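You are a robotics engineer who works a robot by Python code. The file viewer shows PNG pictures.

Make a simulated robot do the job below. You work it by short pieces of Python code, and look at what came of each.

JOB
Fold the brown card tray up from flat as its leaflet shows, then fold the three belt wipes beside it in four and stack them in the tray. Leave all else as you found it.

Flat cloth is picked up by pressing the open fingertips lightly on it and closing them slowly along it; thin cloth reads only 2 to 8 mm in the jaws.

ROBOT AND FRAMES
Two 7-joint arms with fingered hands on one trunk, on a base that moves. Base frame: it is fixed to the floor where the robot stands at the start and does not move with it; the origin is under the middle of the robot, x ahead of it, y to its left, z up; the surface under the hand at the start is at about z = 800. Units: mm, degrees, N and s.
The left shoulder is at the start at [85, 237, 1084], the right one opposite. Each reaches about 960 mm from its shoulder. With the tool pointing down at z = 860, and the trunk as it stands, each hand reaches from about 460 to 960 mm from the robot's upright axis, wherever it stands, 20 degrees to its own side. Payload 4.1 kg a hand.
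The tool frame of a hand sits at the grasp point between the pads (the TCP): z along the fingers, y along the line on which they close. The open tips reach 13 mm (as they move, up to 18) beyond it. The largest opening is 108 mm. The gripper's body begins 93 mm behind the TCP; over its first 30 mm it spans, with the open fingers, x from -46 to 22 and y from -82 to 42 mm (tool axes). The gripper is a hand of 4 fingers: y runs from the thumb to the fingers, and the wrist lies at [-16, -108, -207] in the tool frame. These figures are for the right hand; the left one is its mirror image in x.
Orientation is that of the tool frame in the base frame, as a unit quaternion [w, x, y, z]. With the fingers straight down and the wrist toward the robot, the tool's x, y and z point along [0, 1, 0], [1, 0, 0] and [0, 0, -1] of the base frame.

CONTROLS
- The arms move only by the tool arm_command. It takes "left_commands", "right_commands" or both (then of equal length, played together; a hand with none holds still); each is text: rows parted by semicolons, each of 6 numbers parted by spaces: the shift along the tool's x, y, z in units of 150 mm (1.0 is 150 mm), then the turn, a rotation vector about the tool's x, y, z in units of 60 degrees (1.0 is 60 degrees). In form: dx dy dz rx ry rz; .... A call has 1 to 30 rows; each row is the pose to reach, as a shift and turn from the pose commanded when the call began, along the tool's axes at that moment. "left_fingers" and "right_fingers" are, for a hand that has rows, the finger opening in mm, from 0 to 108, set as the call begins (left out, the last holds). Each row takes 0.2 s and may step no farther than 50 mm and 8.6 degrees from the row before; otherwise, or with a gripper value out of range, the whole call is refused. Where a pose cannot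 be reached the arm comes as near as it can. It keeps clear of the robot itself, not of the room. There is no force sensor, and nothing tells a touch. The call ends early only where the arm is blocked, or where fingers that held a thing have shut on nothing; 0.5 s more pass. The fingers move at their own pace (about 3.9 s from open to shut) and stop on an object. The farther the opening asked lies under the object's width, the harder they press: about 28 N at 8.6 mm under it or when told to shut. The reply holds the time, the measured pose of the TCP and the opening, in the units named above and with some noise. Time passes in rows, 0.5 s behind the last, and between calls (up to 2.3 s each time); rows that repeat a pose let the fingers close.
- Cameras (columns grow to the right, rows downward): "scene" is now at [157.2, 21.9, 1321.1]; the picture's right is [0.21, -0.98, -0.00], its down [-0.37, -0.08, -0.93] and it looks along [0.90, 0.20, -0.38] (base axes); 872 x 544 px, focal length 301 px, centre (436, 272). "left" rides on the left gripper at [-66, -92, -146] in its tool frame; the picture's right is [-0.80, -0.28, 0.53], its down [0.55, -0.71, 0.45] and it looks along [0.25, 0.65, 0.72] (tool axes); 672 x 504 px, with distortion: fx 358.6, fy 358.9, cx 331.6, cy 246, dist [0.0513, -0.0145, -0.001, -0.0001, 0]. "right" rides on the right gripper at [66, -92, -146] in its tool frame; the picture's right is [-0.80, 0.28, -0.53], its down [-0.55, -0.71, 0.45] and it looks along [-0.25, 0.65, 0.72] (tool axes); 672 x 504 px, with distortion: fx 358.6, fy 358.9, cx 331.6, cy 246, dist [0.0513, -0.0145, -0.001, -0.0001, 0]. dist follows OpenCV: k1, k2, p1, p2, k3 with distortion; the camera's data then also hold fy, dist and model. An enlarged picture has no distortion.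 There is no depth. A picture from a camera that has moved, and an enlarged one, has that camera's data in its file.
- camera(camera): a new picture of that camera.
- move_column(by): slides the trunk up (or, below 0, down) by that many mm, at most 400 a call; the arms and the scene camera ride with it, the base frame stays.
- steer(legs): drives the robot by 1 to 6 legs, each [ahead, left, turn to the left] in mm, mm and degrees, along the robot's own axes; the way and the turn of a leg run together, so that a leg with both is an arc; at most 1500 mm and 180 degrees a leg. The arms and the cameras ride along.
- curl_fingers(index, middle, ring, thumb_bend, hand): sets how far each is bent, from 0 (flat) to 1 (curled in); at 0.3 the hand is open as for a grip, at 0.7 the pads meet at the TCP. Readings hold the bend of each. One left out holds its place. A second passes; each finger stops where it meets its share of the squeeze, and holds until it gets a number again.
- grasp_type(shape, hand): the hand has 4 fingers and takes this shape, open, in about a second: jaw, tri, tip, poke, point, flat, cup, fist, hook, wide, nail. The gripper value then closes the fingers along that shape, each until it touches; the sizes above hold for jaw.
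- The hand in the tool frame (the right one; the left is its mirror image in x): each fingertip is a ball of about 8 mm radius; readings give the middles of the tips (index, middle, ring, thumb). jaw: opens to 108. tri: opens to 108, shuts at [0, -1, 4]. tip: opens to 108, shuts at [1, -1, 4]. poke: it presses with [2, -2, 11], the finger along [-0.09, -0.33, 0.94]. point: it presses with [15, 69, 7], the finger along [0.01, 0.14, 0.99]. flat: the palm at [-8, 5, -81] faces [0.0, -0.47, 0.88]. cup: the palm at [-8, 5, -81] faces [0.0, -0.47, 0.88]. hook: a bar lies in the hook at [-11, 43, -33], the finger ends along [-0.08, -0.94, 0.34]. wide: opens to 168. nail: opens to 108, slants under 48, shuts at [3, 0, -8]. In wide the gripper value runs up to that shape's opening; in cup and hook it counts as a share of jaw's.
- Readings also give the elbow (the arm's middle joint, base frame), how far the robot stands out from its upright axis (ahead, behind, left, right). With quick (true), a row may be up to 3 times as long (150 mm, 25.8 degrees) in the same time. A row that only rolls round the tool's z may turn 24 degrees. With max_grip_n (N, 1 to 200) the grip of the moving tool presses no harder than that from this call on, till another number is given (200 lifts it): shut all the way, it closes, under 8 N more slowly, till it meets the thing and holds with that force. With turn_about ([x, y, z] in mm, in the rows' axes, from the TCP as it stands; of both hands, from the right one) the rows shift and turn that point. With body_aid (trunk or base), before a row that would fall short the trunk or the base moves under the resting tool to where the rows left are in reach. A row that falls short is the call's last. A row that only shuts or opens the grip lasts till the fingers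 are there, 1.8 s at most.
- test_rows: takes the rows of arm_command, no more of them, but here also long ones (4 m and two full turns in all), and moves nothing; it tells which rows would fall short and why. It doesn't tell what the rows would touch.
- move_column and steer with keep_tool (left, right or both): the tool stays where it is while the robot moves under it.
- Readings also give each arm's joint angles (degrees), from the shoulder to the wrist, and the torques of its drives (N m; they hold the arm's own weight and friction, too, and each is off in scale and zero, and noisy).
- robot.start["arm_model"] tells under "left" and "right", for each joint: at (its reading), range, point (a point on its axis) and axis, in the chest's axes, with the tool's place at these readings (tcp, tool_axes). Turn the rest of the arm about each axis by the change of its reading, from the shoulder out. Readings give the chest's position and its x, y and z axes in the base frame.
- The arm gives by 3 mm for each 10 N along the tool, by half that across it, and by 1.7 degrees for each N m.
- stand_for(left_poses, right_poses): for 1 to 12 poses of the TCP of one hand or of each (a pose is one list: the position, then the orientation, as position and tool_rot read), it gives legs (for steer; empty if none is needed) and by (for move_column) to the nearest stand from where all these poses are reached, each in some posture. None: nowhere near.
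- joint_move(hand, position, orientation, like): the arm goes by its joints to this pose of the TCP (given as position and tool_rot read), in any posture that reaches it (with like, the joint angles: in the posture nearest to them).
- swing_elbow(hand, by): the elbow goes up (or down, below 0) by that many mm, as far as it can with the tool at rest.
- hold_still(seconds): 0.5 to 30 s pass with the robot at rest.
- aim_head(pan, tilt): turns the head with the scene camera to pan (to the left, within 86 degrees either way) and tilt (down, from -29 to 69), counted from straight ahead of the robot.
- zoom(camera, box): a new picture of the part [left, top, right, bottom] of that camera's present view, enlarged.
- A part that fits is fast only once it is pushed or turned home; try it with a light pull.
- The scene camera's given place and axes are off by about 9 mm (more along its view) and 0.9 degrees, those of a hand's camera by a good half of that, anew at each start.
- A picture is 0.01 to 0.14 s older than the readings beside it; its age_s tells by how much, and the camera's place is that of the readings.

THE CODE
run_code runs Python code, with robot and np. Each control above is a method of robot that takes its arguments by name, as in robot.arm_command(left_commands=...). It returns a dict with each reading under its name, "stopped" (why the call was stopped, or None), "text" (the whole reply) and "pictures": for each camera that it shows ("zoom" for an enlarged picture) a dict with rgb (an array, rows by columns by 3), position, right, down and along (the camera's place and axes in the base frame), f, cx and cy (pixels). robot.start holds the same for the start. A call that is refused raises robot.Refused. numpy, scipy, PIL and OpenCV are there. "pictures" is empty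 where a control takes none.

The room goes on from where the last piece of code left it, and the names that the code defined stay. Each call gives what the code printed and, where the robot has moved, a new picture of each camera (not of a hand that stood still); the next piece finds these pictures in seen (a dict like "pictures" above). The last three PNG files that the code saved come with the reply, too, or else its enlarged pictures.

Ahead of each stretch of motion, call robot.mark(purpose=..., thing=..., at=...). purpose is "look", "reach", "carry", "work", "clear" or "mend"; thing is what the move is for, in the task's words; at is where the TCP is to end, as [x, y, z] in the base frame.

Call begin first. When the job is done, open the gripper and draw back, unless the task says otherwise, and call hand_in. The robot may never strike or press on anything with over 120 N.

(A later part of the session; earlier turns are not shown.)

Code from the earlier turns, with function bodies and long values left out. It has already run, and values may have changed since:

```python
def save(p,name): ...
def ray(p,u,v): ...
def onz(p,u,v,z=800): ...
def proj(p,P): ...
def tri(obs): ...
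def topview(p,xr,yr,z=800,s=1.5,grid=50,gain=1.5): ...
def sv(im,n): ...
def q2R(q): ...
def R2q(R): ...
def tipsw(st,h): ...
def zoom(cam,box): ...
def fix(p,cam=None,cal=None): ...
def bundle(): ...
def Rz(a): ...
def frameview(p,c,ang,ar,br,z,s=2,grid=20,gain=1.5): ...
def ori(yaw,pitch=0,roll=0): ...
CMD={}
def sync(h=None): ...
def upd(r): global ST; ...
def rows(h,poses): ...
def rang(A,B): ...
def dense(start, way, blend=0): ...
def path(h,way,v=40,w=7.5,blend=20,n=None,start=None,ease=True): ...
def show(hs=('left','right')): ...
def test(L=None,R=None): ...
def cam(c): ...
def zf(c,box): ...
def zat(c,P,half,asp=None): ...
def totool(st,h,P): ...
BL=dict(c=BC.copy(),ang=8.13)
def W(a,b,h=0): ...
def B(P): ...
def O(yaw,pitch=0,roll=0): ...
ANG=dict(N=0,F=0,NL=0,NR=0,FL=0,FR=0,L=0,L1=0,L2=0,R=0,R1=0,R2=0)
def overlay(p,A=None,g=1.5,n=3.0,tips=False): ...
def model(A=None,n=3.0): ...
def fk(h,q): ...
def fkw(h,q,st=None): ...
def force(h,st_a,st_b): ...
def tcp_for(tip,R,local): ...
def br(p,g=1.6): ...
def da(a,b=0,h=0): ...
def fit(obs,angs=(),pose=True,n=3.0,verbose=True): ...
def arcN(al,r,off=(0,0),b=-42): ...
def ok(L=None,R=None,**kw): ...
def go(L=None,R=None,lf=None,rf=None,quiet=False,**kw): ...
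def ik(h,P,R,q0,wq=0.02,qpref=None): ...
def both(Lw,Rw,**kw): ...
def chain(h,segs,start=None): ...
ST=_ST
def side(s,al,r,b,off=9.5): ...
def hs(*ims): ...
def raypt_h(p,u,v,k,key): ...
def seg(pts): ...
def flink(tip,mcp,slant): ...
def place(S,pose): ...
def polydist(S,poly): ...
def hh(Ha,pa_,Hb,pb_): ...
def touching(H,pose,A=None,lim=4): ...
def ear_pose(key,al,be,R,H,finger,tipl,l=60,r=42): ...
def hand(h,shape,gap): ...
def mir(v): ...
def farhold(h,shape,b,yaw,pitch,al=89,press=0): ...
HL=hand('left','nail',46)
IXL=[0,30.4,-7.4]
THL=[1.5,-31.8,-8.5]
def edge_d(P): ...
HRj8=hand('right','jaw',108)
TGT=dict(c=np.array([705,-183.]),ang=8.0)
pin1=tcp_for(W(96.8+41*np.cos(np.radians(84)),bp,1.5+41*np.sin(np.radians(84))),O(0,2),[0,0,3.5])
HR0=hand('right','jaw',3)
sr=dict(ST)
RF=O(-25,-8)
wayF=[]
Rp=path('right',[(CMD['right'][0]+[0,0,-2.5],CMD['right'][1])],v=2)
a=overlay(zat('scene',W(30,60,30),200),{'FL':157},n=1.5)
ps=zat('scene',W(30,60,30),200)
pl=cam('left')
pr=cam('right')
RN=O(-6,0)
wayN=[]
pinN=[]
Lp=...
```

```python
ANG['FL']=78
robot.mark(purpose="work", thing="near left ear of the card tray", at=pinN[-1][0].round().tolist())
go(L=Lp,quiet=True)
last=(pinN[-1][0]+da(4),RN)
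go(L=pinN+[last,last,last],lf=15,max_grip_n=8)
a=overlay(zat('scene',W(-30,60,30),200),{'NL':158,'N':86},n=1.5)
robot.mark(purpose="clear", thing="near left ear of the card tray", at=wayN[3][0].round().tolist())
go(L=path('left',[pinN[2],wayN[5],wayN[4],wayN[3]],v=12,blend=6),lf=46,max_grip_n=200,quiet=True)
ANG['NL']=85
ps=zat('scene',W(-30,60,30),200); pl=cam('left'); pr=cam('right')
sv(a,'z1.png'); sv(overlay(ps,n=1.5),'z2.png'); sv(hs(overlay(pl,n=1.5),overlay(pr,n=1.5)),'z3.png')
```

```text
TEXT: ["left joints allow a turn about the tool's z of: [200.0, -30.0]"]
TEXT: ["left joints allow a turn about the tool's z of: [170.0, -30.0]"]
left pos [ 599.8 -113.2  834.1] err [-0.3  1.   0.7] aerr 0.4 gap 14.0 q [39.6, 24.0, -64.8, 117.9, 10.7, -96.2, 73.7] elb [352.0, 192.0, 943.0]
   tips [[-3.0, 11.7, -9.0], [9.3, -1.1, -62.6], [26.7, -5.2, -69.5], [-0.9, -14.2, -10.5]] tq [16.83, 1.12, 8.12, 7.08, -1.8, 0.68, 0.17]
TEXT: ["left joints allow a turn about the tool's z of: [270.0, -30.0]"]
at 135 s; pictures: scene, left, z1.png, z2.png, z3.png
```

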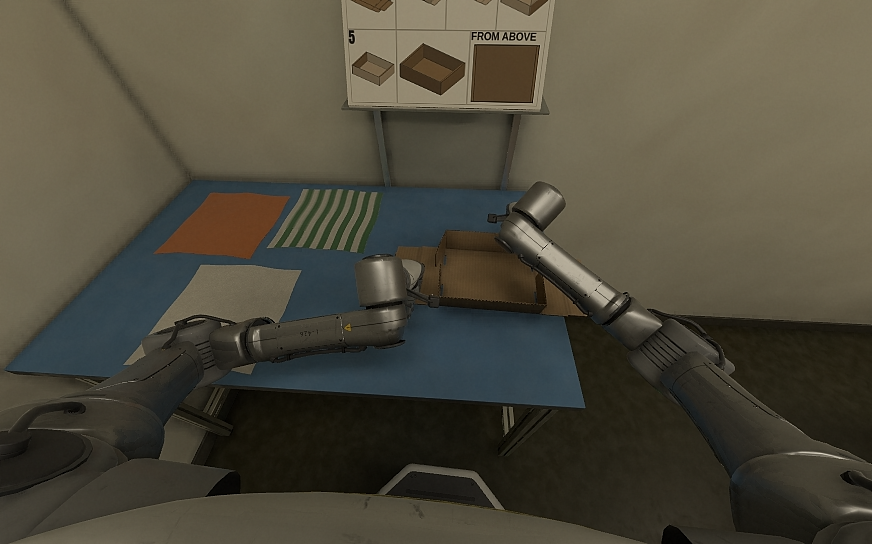

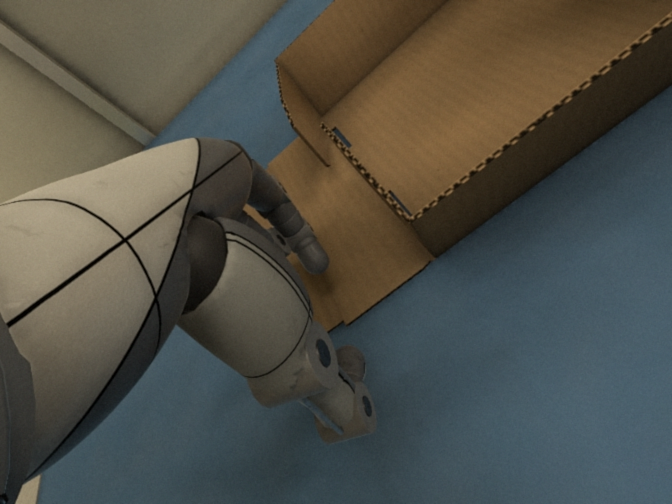

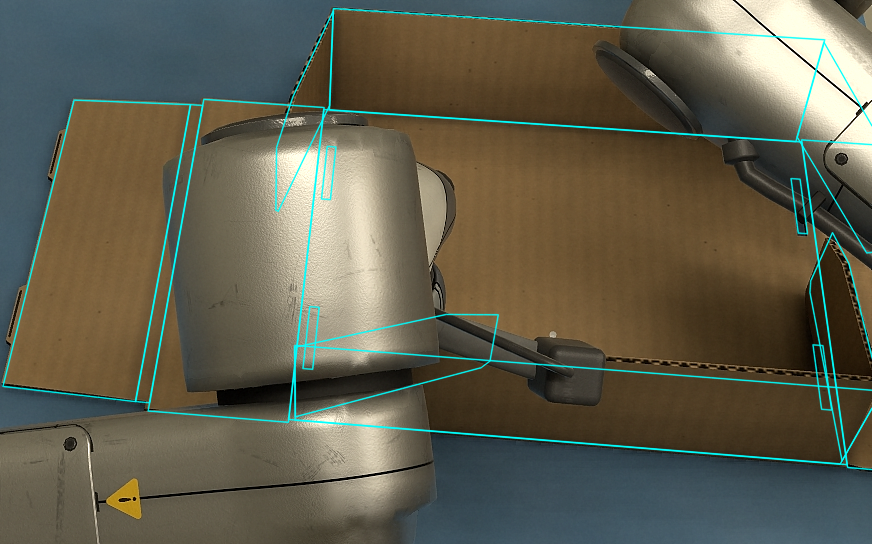

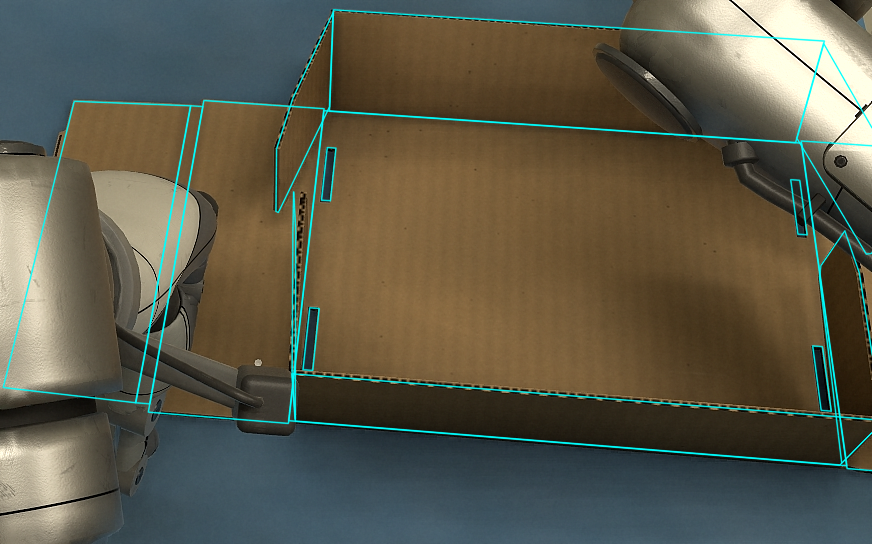

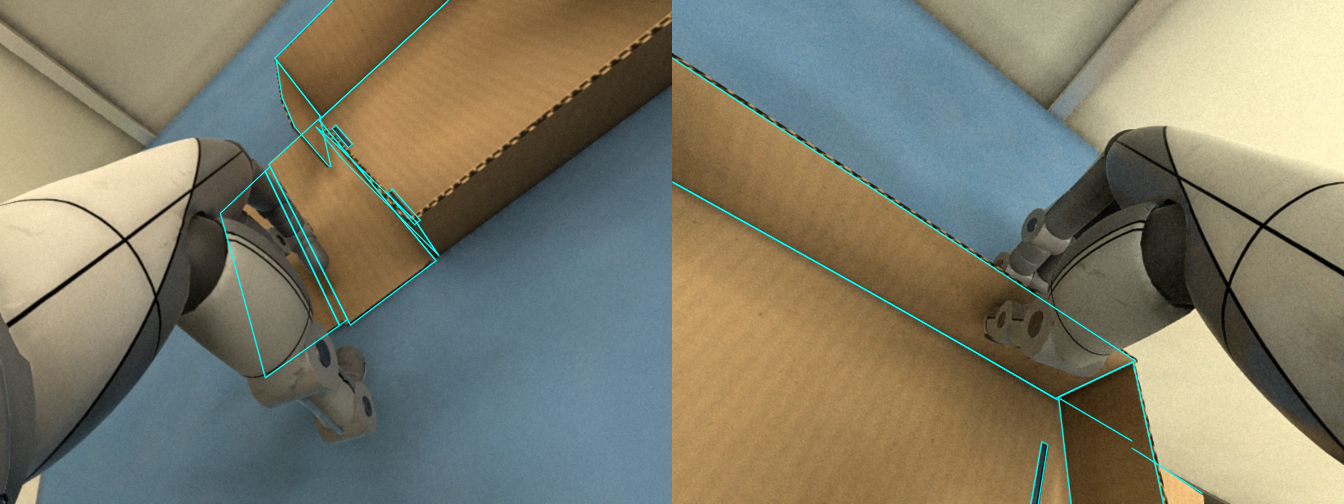

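```python
ANG['NL']=88
def thumb_loc(h,g):
    f=g/108; v=[1-8.4*f,-g/2-7.7,2.5]; return v if h=='right' else mir(v)
def holdpose(h,g,b,yaw,pitch,al):
    H=hand(h,'jaw',g); R=O(yaw,pitch); poly=model({'F':al},1.5)['F']; S=np.vstack([H[k] for k in ('index','middle','ring')])
    for a in np.arange(70,-60,-0.5):
        pose=tcp_for(W(a,b,11.5),R,thumb_loc(h,g))
        if polydist(place(S,pose),poly).min()<=0: break
    return pose,a
for g,pit in ((86,17),(70,20)):
    lh,a_=holdpose('left',g,42,-3,pit,89)
    print(g,a_,B(lh[0]+lh[1]@[0,g/2+8,4]).round(),touching(hand('left','jaw',g),lh,{'F':89}),hh(hand('left','jaw',g),lh,HR0,CMD['right']))
g=78; lh,a_=holdpose('left',g,42,-3,19,90); RLh=lh[1]
lh0=tcp_for(W(a_,42,11.5),RLh,thumb_loc('left',96)); HL96=hand('left','jaw',96)
print(a_,touching(HL96,lh0),hh(HL96,lh0,HR0,CMD['right']))
print(touching(hand('left','jaw',108),CMD['left']))
Lp=chain('left',[([(CMD['left'][0]+da(0,0,55),CMD['left'][1]),(lh0[0]+da(-10,35,75),RLh),(lh0[0]+da(0,12,35),RLh),(lh0[0]+da(0,0,8),RLh)],dict(v=30,blend=16)),([(lh0[0]+[0,0,-6],RLh)],dict(v=6))])
print(len(Lp),[round(hh(HL96,a,HR0,CMD['right'])) for a in Lp],[touching(HL96,a) for a in Lp],ok(L=Lp))
```

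```text
86 18.5 [116.  31.  40.] {'index-F': 0, 'middle-F': 2, 'thumb-base': -1} 4.737379543349597
70 31.0 [112.  33.  39.] {'index-F': 0, 'middle-F': 1, 'thumb-base': -1} 9.92811453470749
23.5 {'index-F': 2, 'thumb-base': -1} 1.9099072367296657
{}
16 [141, 133, 111, 89, 69, 51, 39, 26, 8, -7, -8, -3, -1, 1, 4, 6] [{}, {}, {}, {}, {}, {}, {}, {}, {}, {}, {}, {}, {}, {'index-F': 3, 'thumb-base': 0}, {'index-F': 0, 'middle-F': 3, 'thumb-base': -4}, {'index-F': 0, 'middle-F': 2, 'thumb-base': -7}] (False, ['left hand would fall short: row 10, 11, 12, 13, 14, 15, 16 (row 10: the arm would meet the other arm; short by 28.0 mm and 0.0 degrees; another posture of the arm reaches the last pose; with body_aid the robot looks for a place from which the rows are in reach)'])
at 135 s; pictures: scene
```

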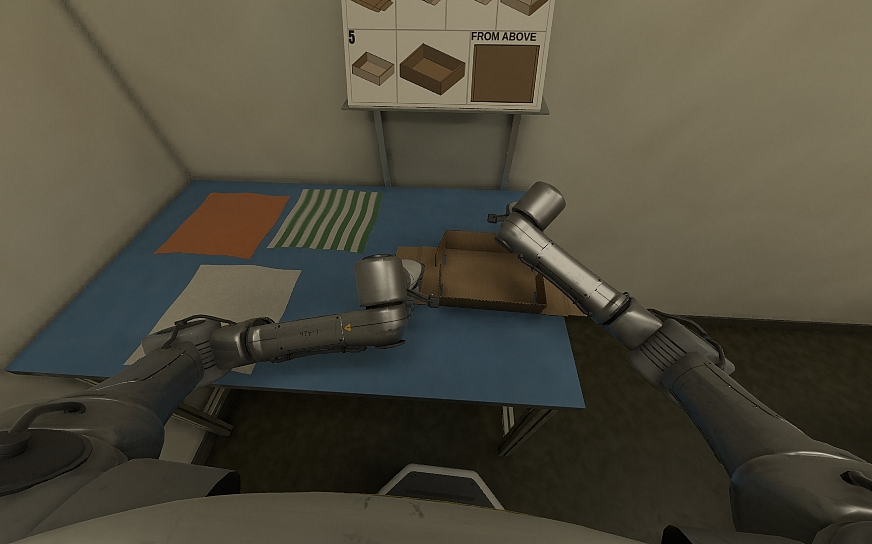

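```python
g=70; lh,a_=holdpose('left',g,44,-6,20,90); RLh=lh[1]; print(a_)
lh0=tcp_for(W(a_,44,11.5),RLh,thumb_loc('left',108))
def fing_loc(h,g):
    v=[-5,g/2+7.8,3.8]; return v if h=='right' else mir(v)
def endp(sb,x,z,a=0): return W(a,sb*(123-x),z)
RE0=O(62,38); e0=tcp_for(endp(-1,-154,-14),RE0,fing_loc('right',108))
Rp=[CMD['right']]*4+path('right',[(CMD['right'][0]+da(3,0,58),CMD['right'][1]),tcp_for(endp(-1,-60,135,30),O(40,22),fing_loc('right',108)),tcp_for(endp(-1,-165,45),RE0,fing_loc('right',108)),e0],v=34,blend=20)
Lp=chain('left',[([(CMD['left'][0]+da(0,0,55),CMD['left'][1]),(lh0[0]+da(-5,35,80),RLh),(lh0[0]+da(4,8,35),RLh),(lh0[0]+da(0,0,8),RLh)],dict(v=30,blend=16,n=len(Rp)-5)),([(lh0[0]+[0,0,-6],RLh)],dict(v=6))])
Lp=[CMD['left']]*(len(Rp)-len(Lp))+Lp
HL108=hand('left','jaw',108); A65={'F':65}
print(len(Lp),len(Rp),[round(hh(HL108,a,HRj8,b)) for a,b in zip(Lp,Rp)]); print([touching(HL108,a,A65) for a in Lp]); print([touching(HRj8,a,A65) for a in Rp]); print(ok(Lp,Rp))
print(ik('right',*e0,ST['right_joint angles']))
```

```text
30.5
19 19 [147, 142, 135, 118, 101, 96, 104, 95, 109, 141, 180, 175, 178, 186, 205, 230, 252, 260, 264]
[{}, {}, {}, {}, {}, {}, {}, {}, {}, {}, {}, {}, {}, {}, {}, {}, {'index-F': 2, 'thumb-base': 0}, {'index-F': -1, 'thumb-base': -4}, {'index-F': -2, 'thumb-base': -7}]
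[{}, {}, {}, {}, {}, {}, {}, {}, {}, {}, {}, {}, {}, {}, {}, {}, {}, {}, {}]
(True, ['every row is in reach'])
(array([ 20.,  27.,  27.,  65.,  90., -92., -84.]), np.float64(0.0))
at 135 s; pictures: scene
```

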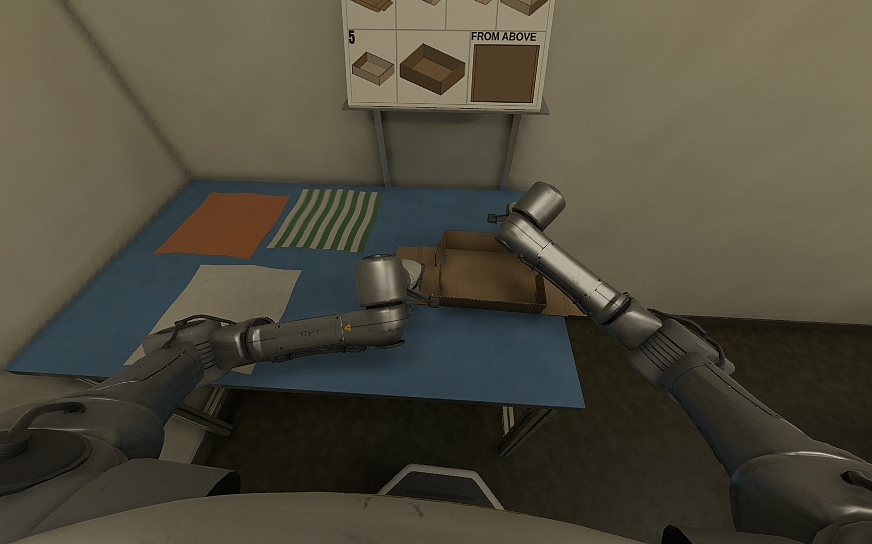

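```python
a_=34; lh0=tcp_for(W(a_,44,11.5),RLh,thumb_loc('left',108))
Lp=chain('left',[([(CMD['left'][0]+da(0,0,55),CMD['left'][1]),(lh0[0]+da(-5,35,80),RLh),(lh0[0]+da(4,8,35),RLh),(lh0[0]+da(0,0,8),RLh)],dict(v=30,blend=16,n=len(Rp)-5)),([(lh0[0]+[0,0,-6],RLh)],dict(v=6))])
Lp=[CMD['left']]*(len(Rp)-len(Lp))+Lp
robot.mark(purpose="reach", thing="right end wall of the card tray", at=e0[0].round().tolist())
upd(robot.grasp_type(shape="jaw",hand="left"))
go(Lp,Rp,rf=108,max_grip_n=200); sr=dict(ST)
print(B(tipsw(ST,'left')).round(1),B(tipsw(ST,'right')).round(1))
ps=zat('scene',W(0,-40,30),320); pl=cam('left'); pr=cam('right')
sv(overlay(ps,A65,n=1.5),'z2.png'); sv(hs(overlay(pl,A65,n=1.5),overlay(pr,A65,n=1.5)),'z3.png')
```

```text
TEXT: ["left joints allow a turn about the tool's z of: [90.0, -90.0]", "right joints allow a turn about the tool's z of: [60.0, -100.0]"]
left pos [ 785.6 -141.4  833.1] err [ 0.8 -0.8  4.1] aerr 0.8 gap 104.7 q [48.7, 16.1, -66.3, 84.2, -3.9, -68.3, 77.3] elb [404.0, 135.0, 973.0]
   tips [[-9.4, 61.3, 4.4], [8.6, 60.7, 4.0], [27.7, 61.9, 1.6], [6.9, -59.3, 2.5]] tq [15.82, 0.35, 4.66, 4.34, 0.11, 0.18, 0.02]
right pos [ 718.2 -503.9  751. ] err [0.2 0.5 0.1] aerr 0.2 gap 104.2 q [17.4, 47.8, -8.8, 64.5, 126.0, -69.3, -92.0] elb [341.0, -669.0, 972.0]
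   tips [[9.2, 60.3, 4.2], [-9.3, 61.9, 4.0], [-28.0, 62.2, -0.4], [-6.8, -60.9, 2.0]] tq [13.73, 16.22, 8.17, 4.04, 0.9, -0.07, 0.29]
[[148.8  14.2  49.1]
 [149.9  32.2  49.3]
 [152.3  51.2  52. ]
 [ 36.6  42.4  11.2]] [[ -12.7 -270.7  -15.1]
 [   4.1 -278.4  -14. ]
 [  19.4 -289.4  -10.3]
 [ -44.  -363.7  -88.1]]
at 142 s; pictures: scene, right, left, z2.png, z3.png
```

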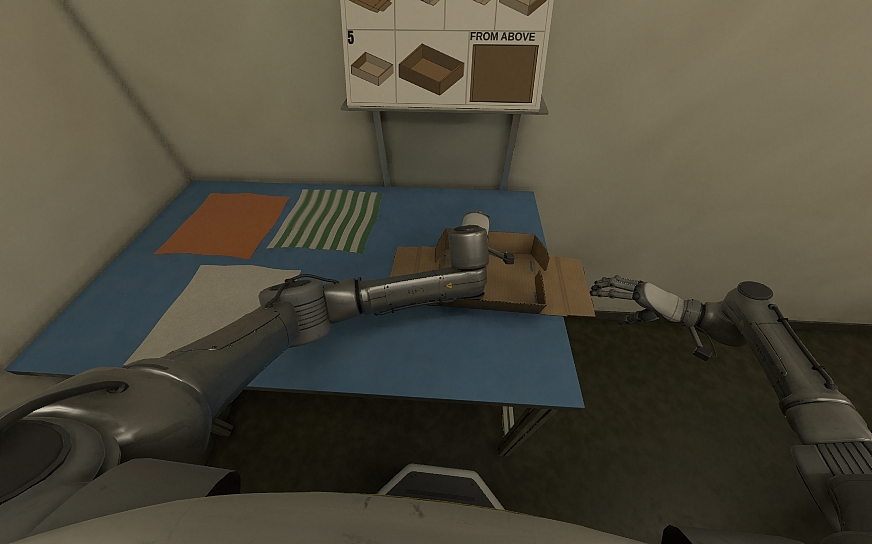

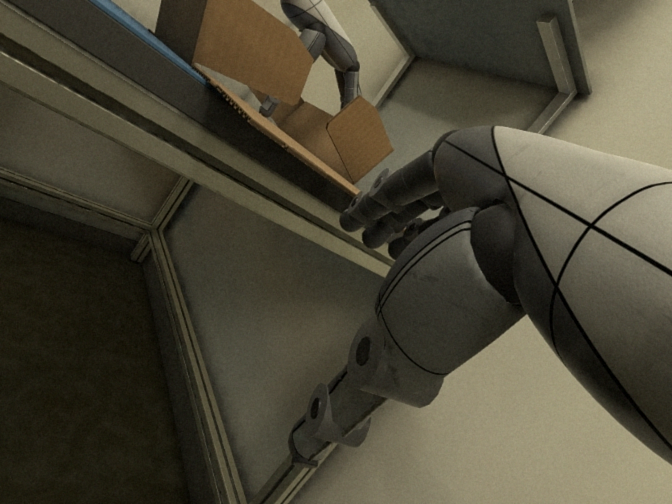

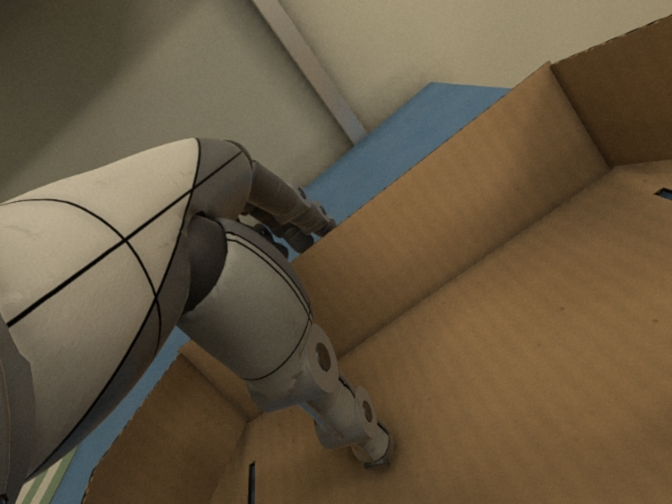

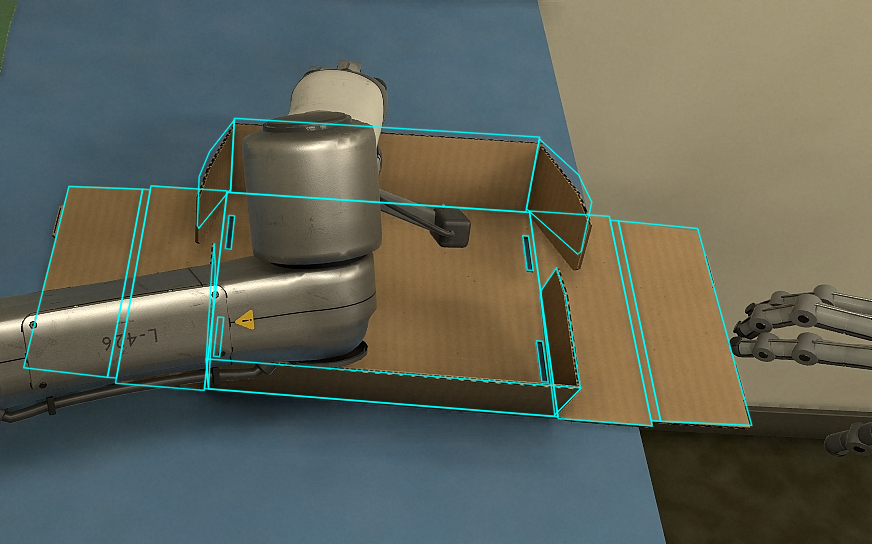

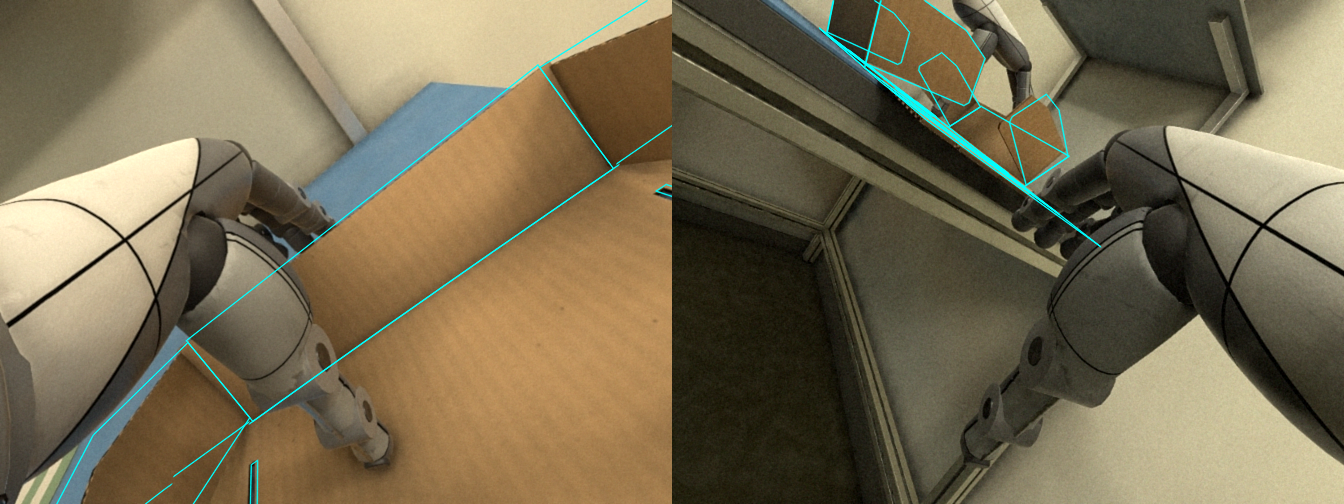

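```python
robot.mark(purpose="work", thing="right end wall of the card tray", at=tcp_for(endp(-1,-10,46),O(88,38),fing_loc('right',108))[0].round().tolist())
upd(robot.curl_fingers(index=0.63,middle=0.63,ring=0.64,hand='left'))
FL8=fing_loc('right',108)
way=[tcp_for(endp(-1,x,z),O(yw,38),FL8) for x,z,yw in ((-150,-19,62),(-120,-15,66),(-88,4,72),(-60,23,78),(-35,39,84),(-10,46,88))]
Rp=path('right',way,v=14,blend=8)
go(R=Rp); print(force('right',sr,ST))
print(B(tipsw(ST,'left')).round(1),B(tipsw(ST,'right')).round(1))
A={'F':88,'R':90,'FR':90,'NR':94}
ps=zat('scene',W(0,-80,50),200); pl=cam('left'); pr=cam('right')
sv(overlay(ps,A,n=1.5),'z2.png'); sv(hs(overlay(pl,A,n=1.5),overlay(pr,A,n=1.5)),'z3.png')
```

```text
TEXT: ["right joints allow a turn about the tool's z of: [60.0, -100.0]"]
right pos [ 720.4 -368.   812.6] err [ 0.6 -1.2  1.7] aerr 0.3 gap 103.7 q [32.8, 42.4, -18.4, 64.8, 122.8, -83.7, -87.6] elb [425.0, -612.0, 991.0]
   tips [[9.5, 59.7, 3.7], [-9.6, 62.3, 4.9], [-28.0, 62.2, -0.4], [-6.8, -60.9, 2.0]] tq [18.06, 9.96, 7.1, 4.82, 1.38, 0.05, 0.25]
[ 0.2 -6.7  2. ]
[[107.3  20.5  34. ]
 [108.7  38.9  34.7]
 [109.2  55.4  37.8]
 [ 31.6  45.7  10.7]] [[ -14.2 -135.6   46.6]
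 [   5.  -133.5   47.3]
 [  23.3 -137.5   51.3]
 [  -1.2 -231.9  -26.7]]
at 147 s; pictures: scene, right, left, z2.png, z3.png
```

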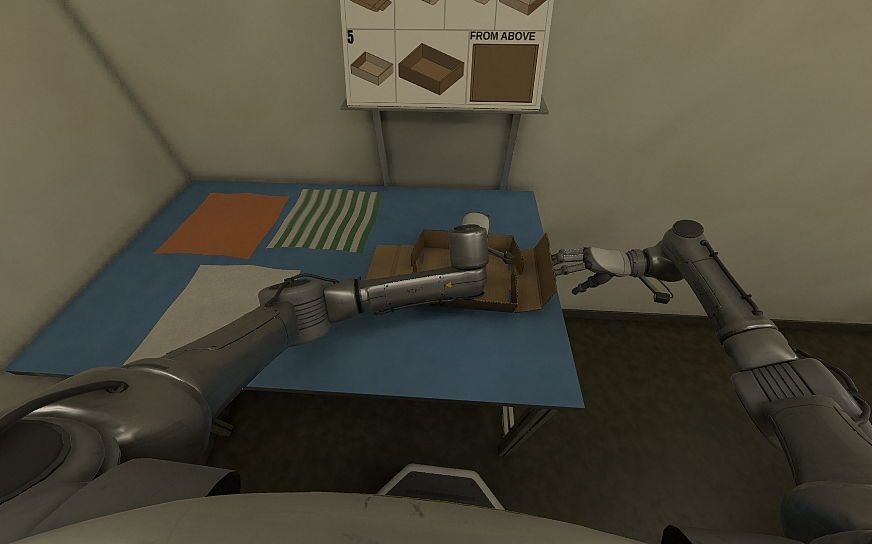

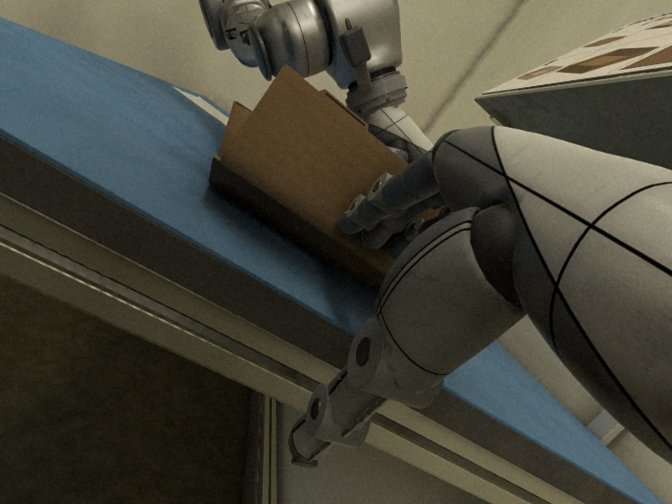

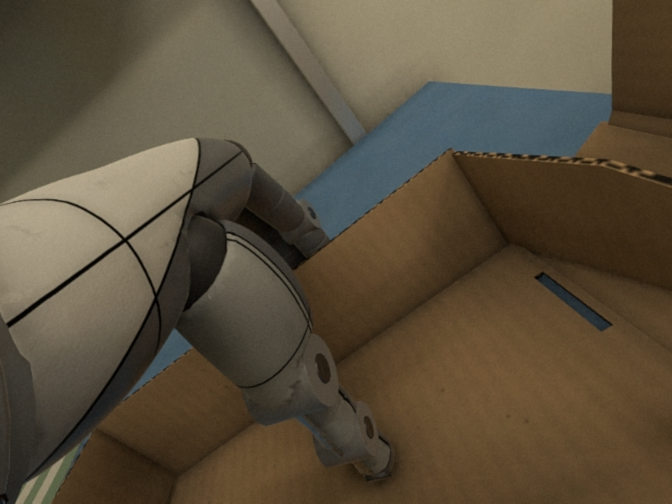

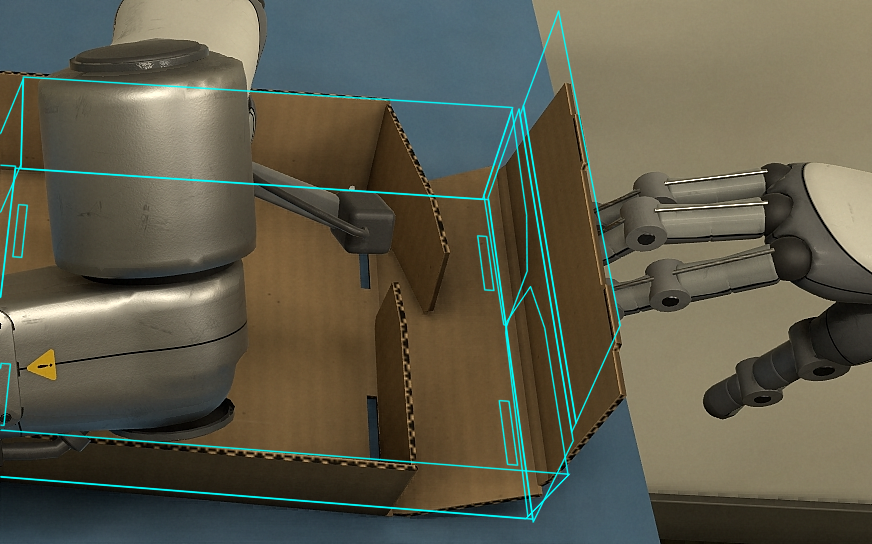

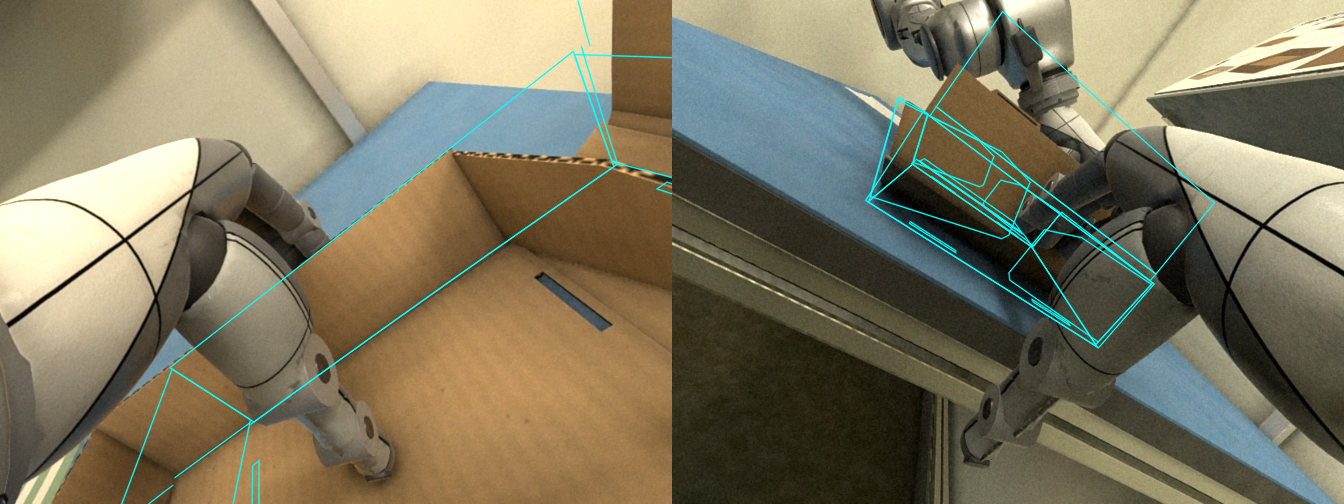

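```python
BL['c']=BL['c']+da(0,60)[:2]; ANG.update(F=88,R=25,R1=27,R2=27,FR=78)
fit([(pl,'slotR1','c',573,301,3),(ps,'N',2,415,468),(ps,'F',2,390,103),(pl,'F',2,452,152),(ps,'R2',1,568,84),(ps,'R2',2,625,399),(ps,'R',2,541,495),(ps,'R',1,490,167),(ps,'FR',3,447,251),(ps,'NR',3,396,284),(pr,'R2',2,286,66)],['F','N','R','R1','R2','FR','NR'],n=1.5)
sv(overlay(ps,n=1.5),'z2.png'); sv(hs(overlay(pl,n=1.5),overlay(pr,n=1.5)),'z3.png')
print(B(tipsw(ST,'left')).round(1),B(tipsw(ST,'right')).round(1),edge_d(BL['c'])); show(['left'])
```

```text
BL [ 687.  -123.6] 8.06 {'F': np.float64(83.7), 'N': np.float64(76.3), 'R': np.float64(26.5), 'R1': np.float64(11.9), 'R2': np.float64(39.5), 'FR': np.float64(74.9), 'NR': np.float64(92.0)} res mm [-0.2 -0.5  0.4 -0.  -2.  -1.4 -0.8 -1.4 -0.4 -0.   0.4 -0.3 -0.5  0.5
  1.9 -0.6  0.1  0.8 -0.   0.4 -1.9 -0.4]
[[111.7 -40.6  34. ]
 [113.1 -22.2  34.7]
 [113.5  -5.7  37.8]
 [ 36.  -15.7  10.7]] [[  -9.1 -197.2   46.6]
 [  10.  -195.    47.3]
 [  28.3 -198.9   51.3]
 [   4.2 -293.4  -26.7]] 236.2257334461556
left pos [ 785.5 -140.5  833. ] err [0.7 0.1 4. ] aerr 1.0 gap 68.1 q [48.9, 16.3, -66.3, 84.4, -3.5, -68.4, 76.9] elb [405.0, 136.0, 974.0]
   tips [[-8.3, 16.9, 4.7], [10.1, 16.6, 4.0], [26.6, 16.3, 0.8], [8.4, -64.4, 1.3]] tq [17.2, -1.27, 5.28, 5.5, -0.03, 0.61, 0.34]
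at 147 s; pictures: z2.png, z3.png
```

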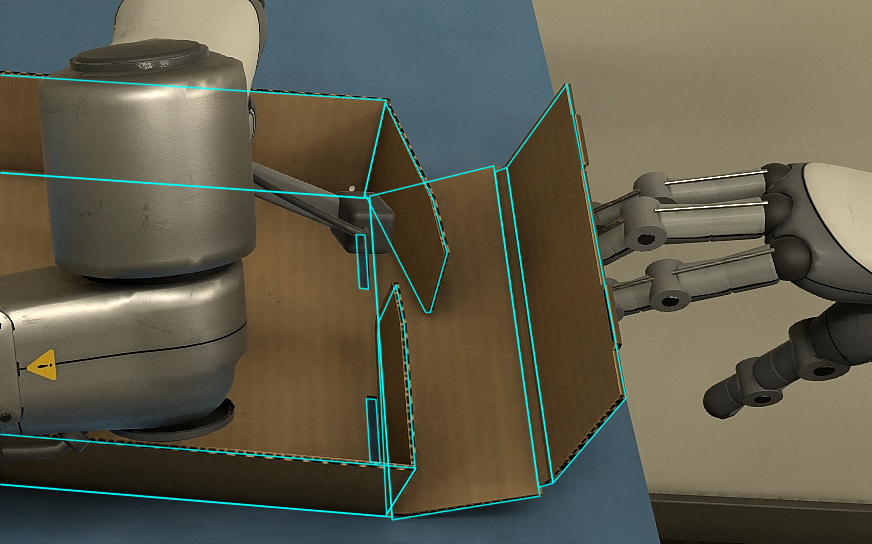

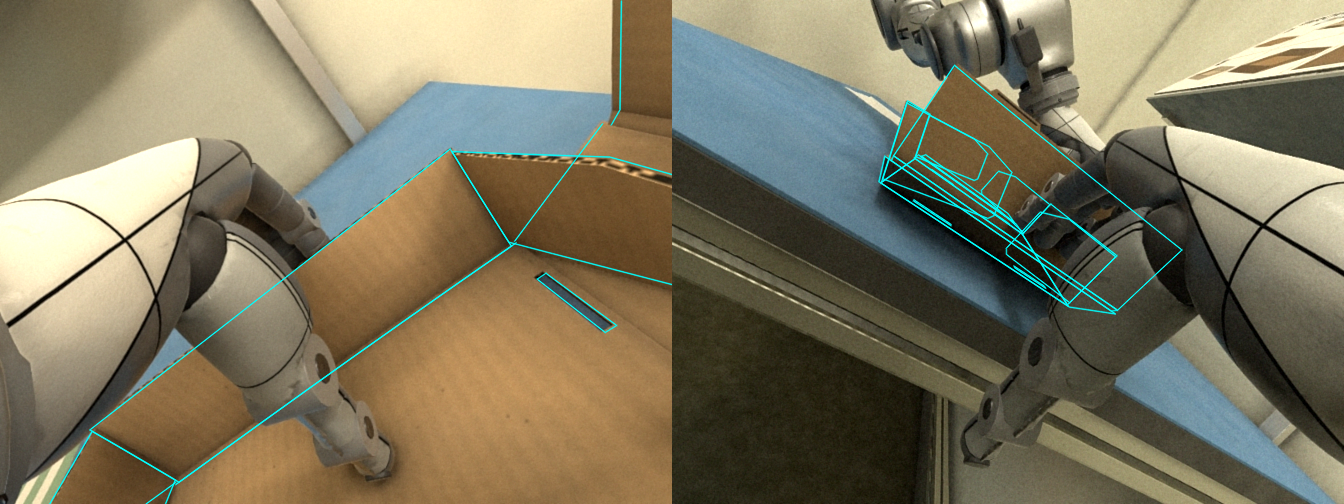

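```python
def wallpinch(s,al,b,pitch,r=43,yaw=0):
    t=np.radians(al); return tcp_for(W(s*(96.8+r*np.cos(t)),b,1.5+r*np.sin(t)),O(yaw,pitch),[0,-3,3.5])
lp0=wallpinch(1,78,46,-6); lp1=wallpinch(1,88.5,46,4.5)
robot.mark(purpose="mend", thing="brown card tray", at=lp0[0].round().tolist())
Rp=path('right',[tcp_for(endp(-1,-105,32,20),O(86,38),FL8),tcp_for(endp(-1,-128,2,38),O(84,38),FL8)],v=18,blend=6)
Lp=[CMD['left']]*4+path('left',[(CMD['left'][0]+da(8,0,14),CMD['left'][1]),lp0],v=16,blend=6)
HL36=hand('left','jaw',36)
print([touching(HL36,a,{'F':78}) for a in Lp[5:]])
go(L=[CMD['left']]*len(Rp),R=Rp,quiet=True)
go(L=Lp[4:],lf=36,quiet=True)
ps=zat('scene',W(0,-40,50),260)
sv(overlay(ps,{'F':78,'R':10,'R1':5,'R2':10},n=1.5),'z2.png'); sv(hs(overlay(cam('left'),{'F':78},n=1.5),br(cam('right'))),'z3.png')
print(B(tipsw(ST,'left')).round(1))
```

```text
[{}, {}, {}, {}, {}, {}]
TEXT: ["left joints allow a turn about the tool's z of: [90.0, -90.0]", "right joints allow a turn about the tool's z of: [70.0, 0.0]"]
TEXT: ["left joints allow a turn about the tool's z of: [90.0, -80.0]"]
[[135.   37.9  39.4]
 [134.5  57.9  38.4]
 [134.6  74.9  44.4]
 [ 83.2  50.2  45.9]]
at 152 s; pictures: scene, right, left, z2.png, z3.png
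```

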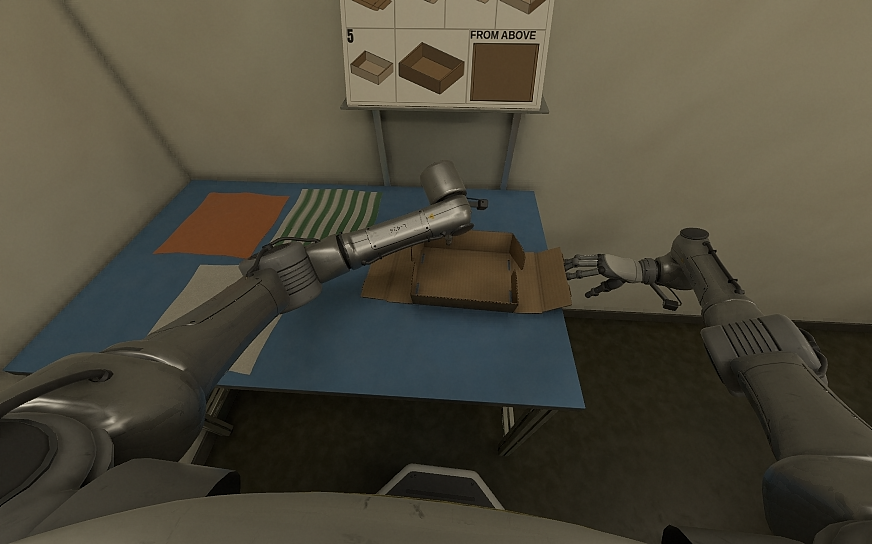

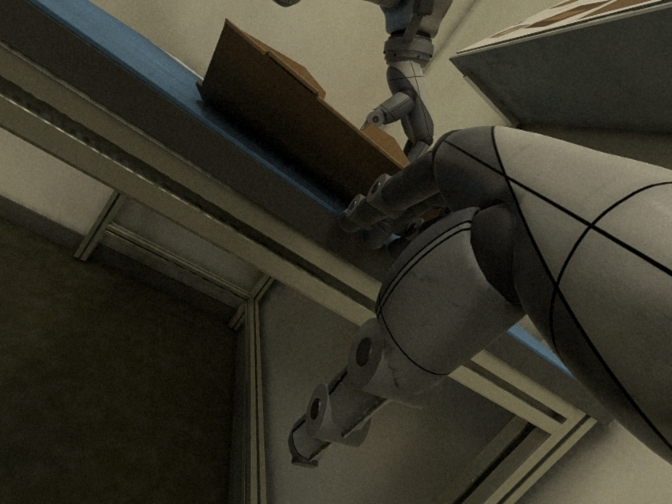

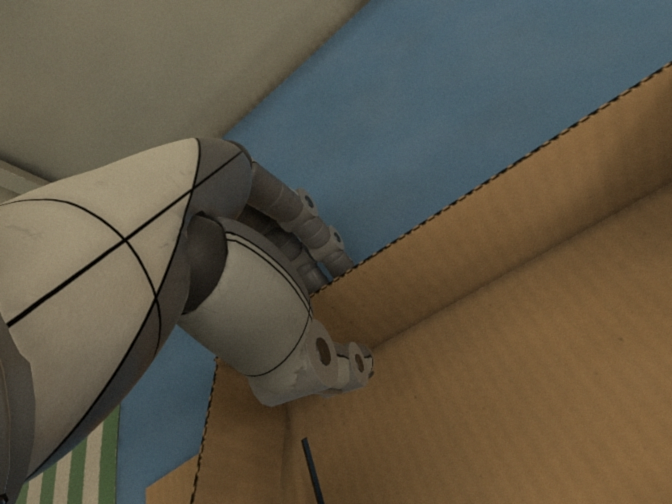

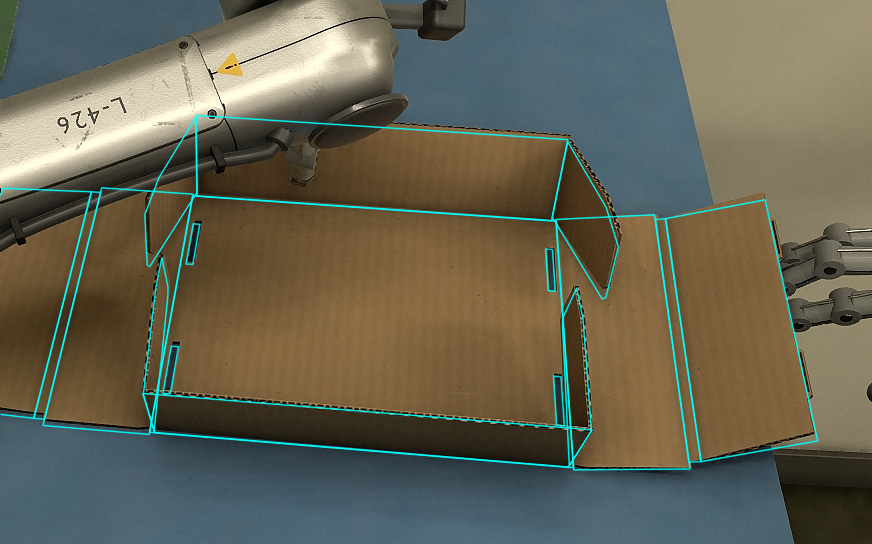

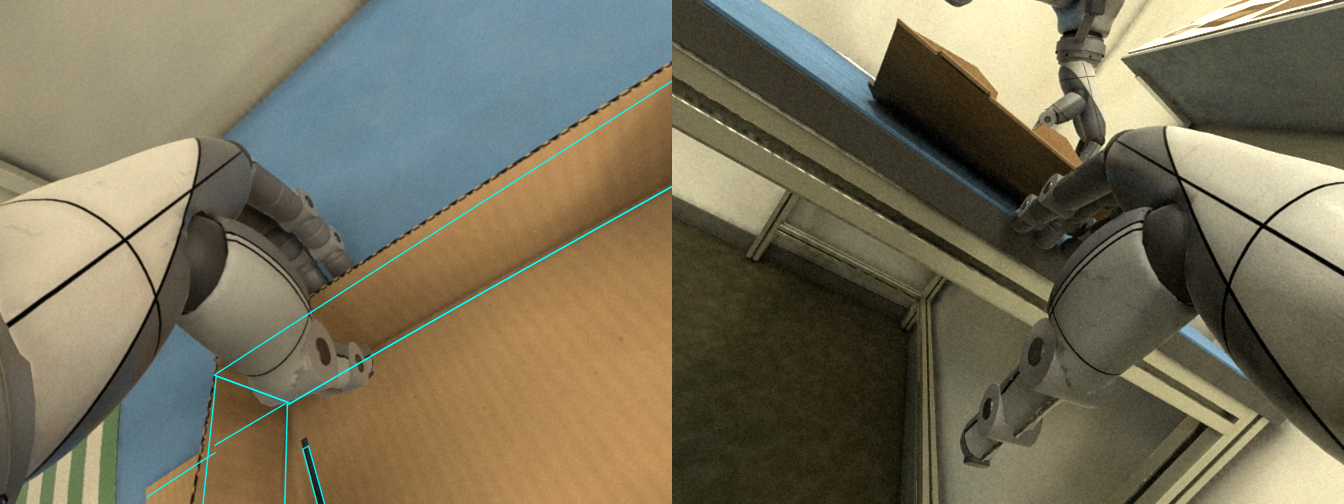

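```python
lp0=wallpinch(1,73,46,-9); lp1=wallpinch(1,88.5,46,6.5)
robot.mark(purpose="reach", thing="far side wall of the card tray", at=lp1[0].round().tolist())
Lp=path('left',[lp0],n=2); Lp+=[lp0]*5
go(L=Lp,lf=0,max_grip_n=28,quiet=True)
sl=dict(ST)
go(L=path('left',[(wallpinch(1,81,46,-1)[0]+[0,0,-2],wallpinch(1,81,46,-1)[1]),(lp1[0]+[0,0,-7],lp1[1])],v=6,w=4,blend=0))
print(force('left',sl,ST))
ANG.update(F=88,R=10,R1=5,R2=14)
ps=zat('scene',W(0,-40,50),260); pl=cam('left'); pr=cam('right')
sv(overlay(ps,n=1.5),'z2.png'); sv(hs(overlay(pl,n=1.5),overlay(pr,n=1.5)),'z3.png')
```

```text
TEXT: ["left joints allow a turn about the tool's z of: [90.0, -70.0]"]
TEXT: ["left joints allow a turn about the tool's z of: [130.0, -100.0]"]
left pos [780.9 -62.8 846.5] err [0.8 1.2 5.2] aerr 0.2 gap 0.0 q [50.8, 22.9, -60.0, 89.4, 14.3, -76.5, 70.5] elb [410.0, 177.0, 999.1]
   tips [[-9.2, 4.0, 3.6], [11.6, 3.6, 2.6], [28.7, 2.9, 0.7], [-1.6, -9.3, 1.7]] tq [16.4, 1.56, 5.05, 5.24, 0.09, 0.51, 0.15]
[0.8 2.3 7.6]
at 155 s; pictures: scene, left, z2.png, z3.png
```

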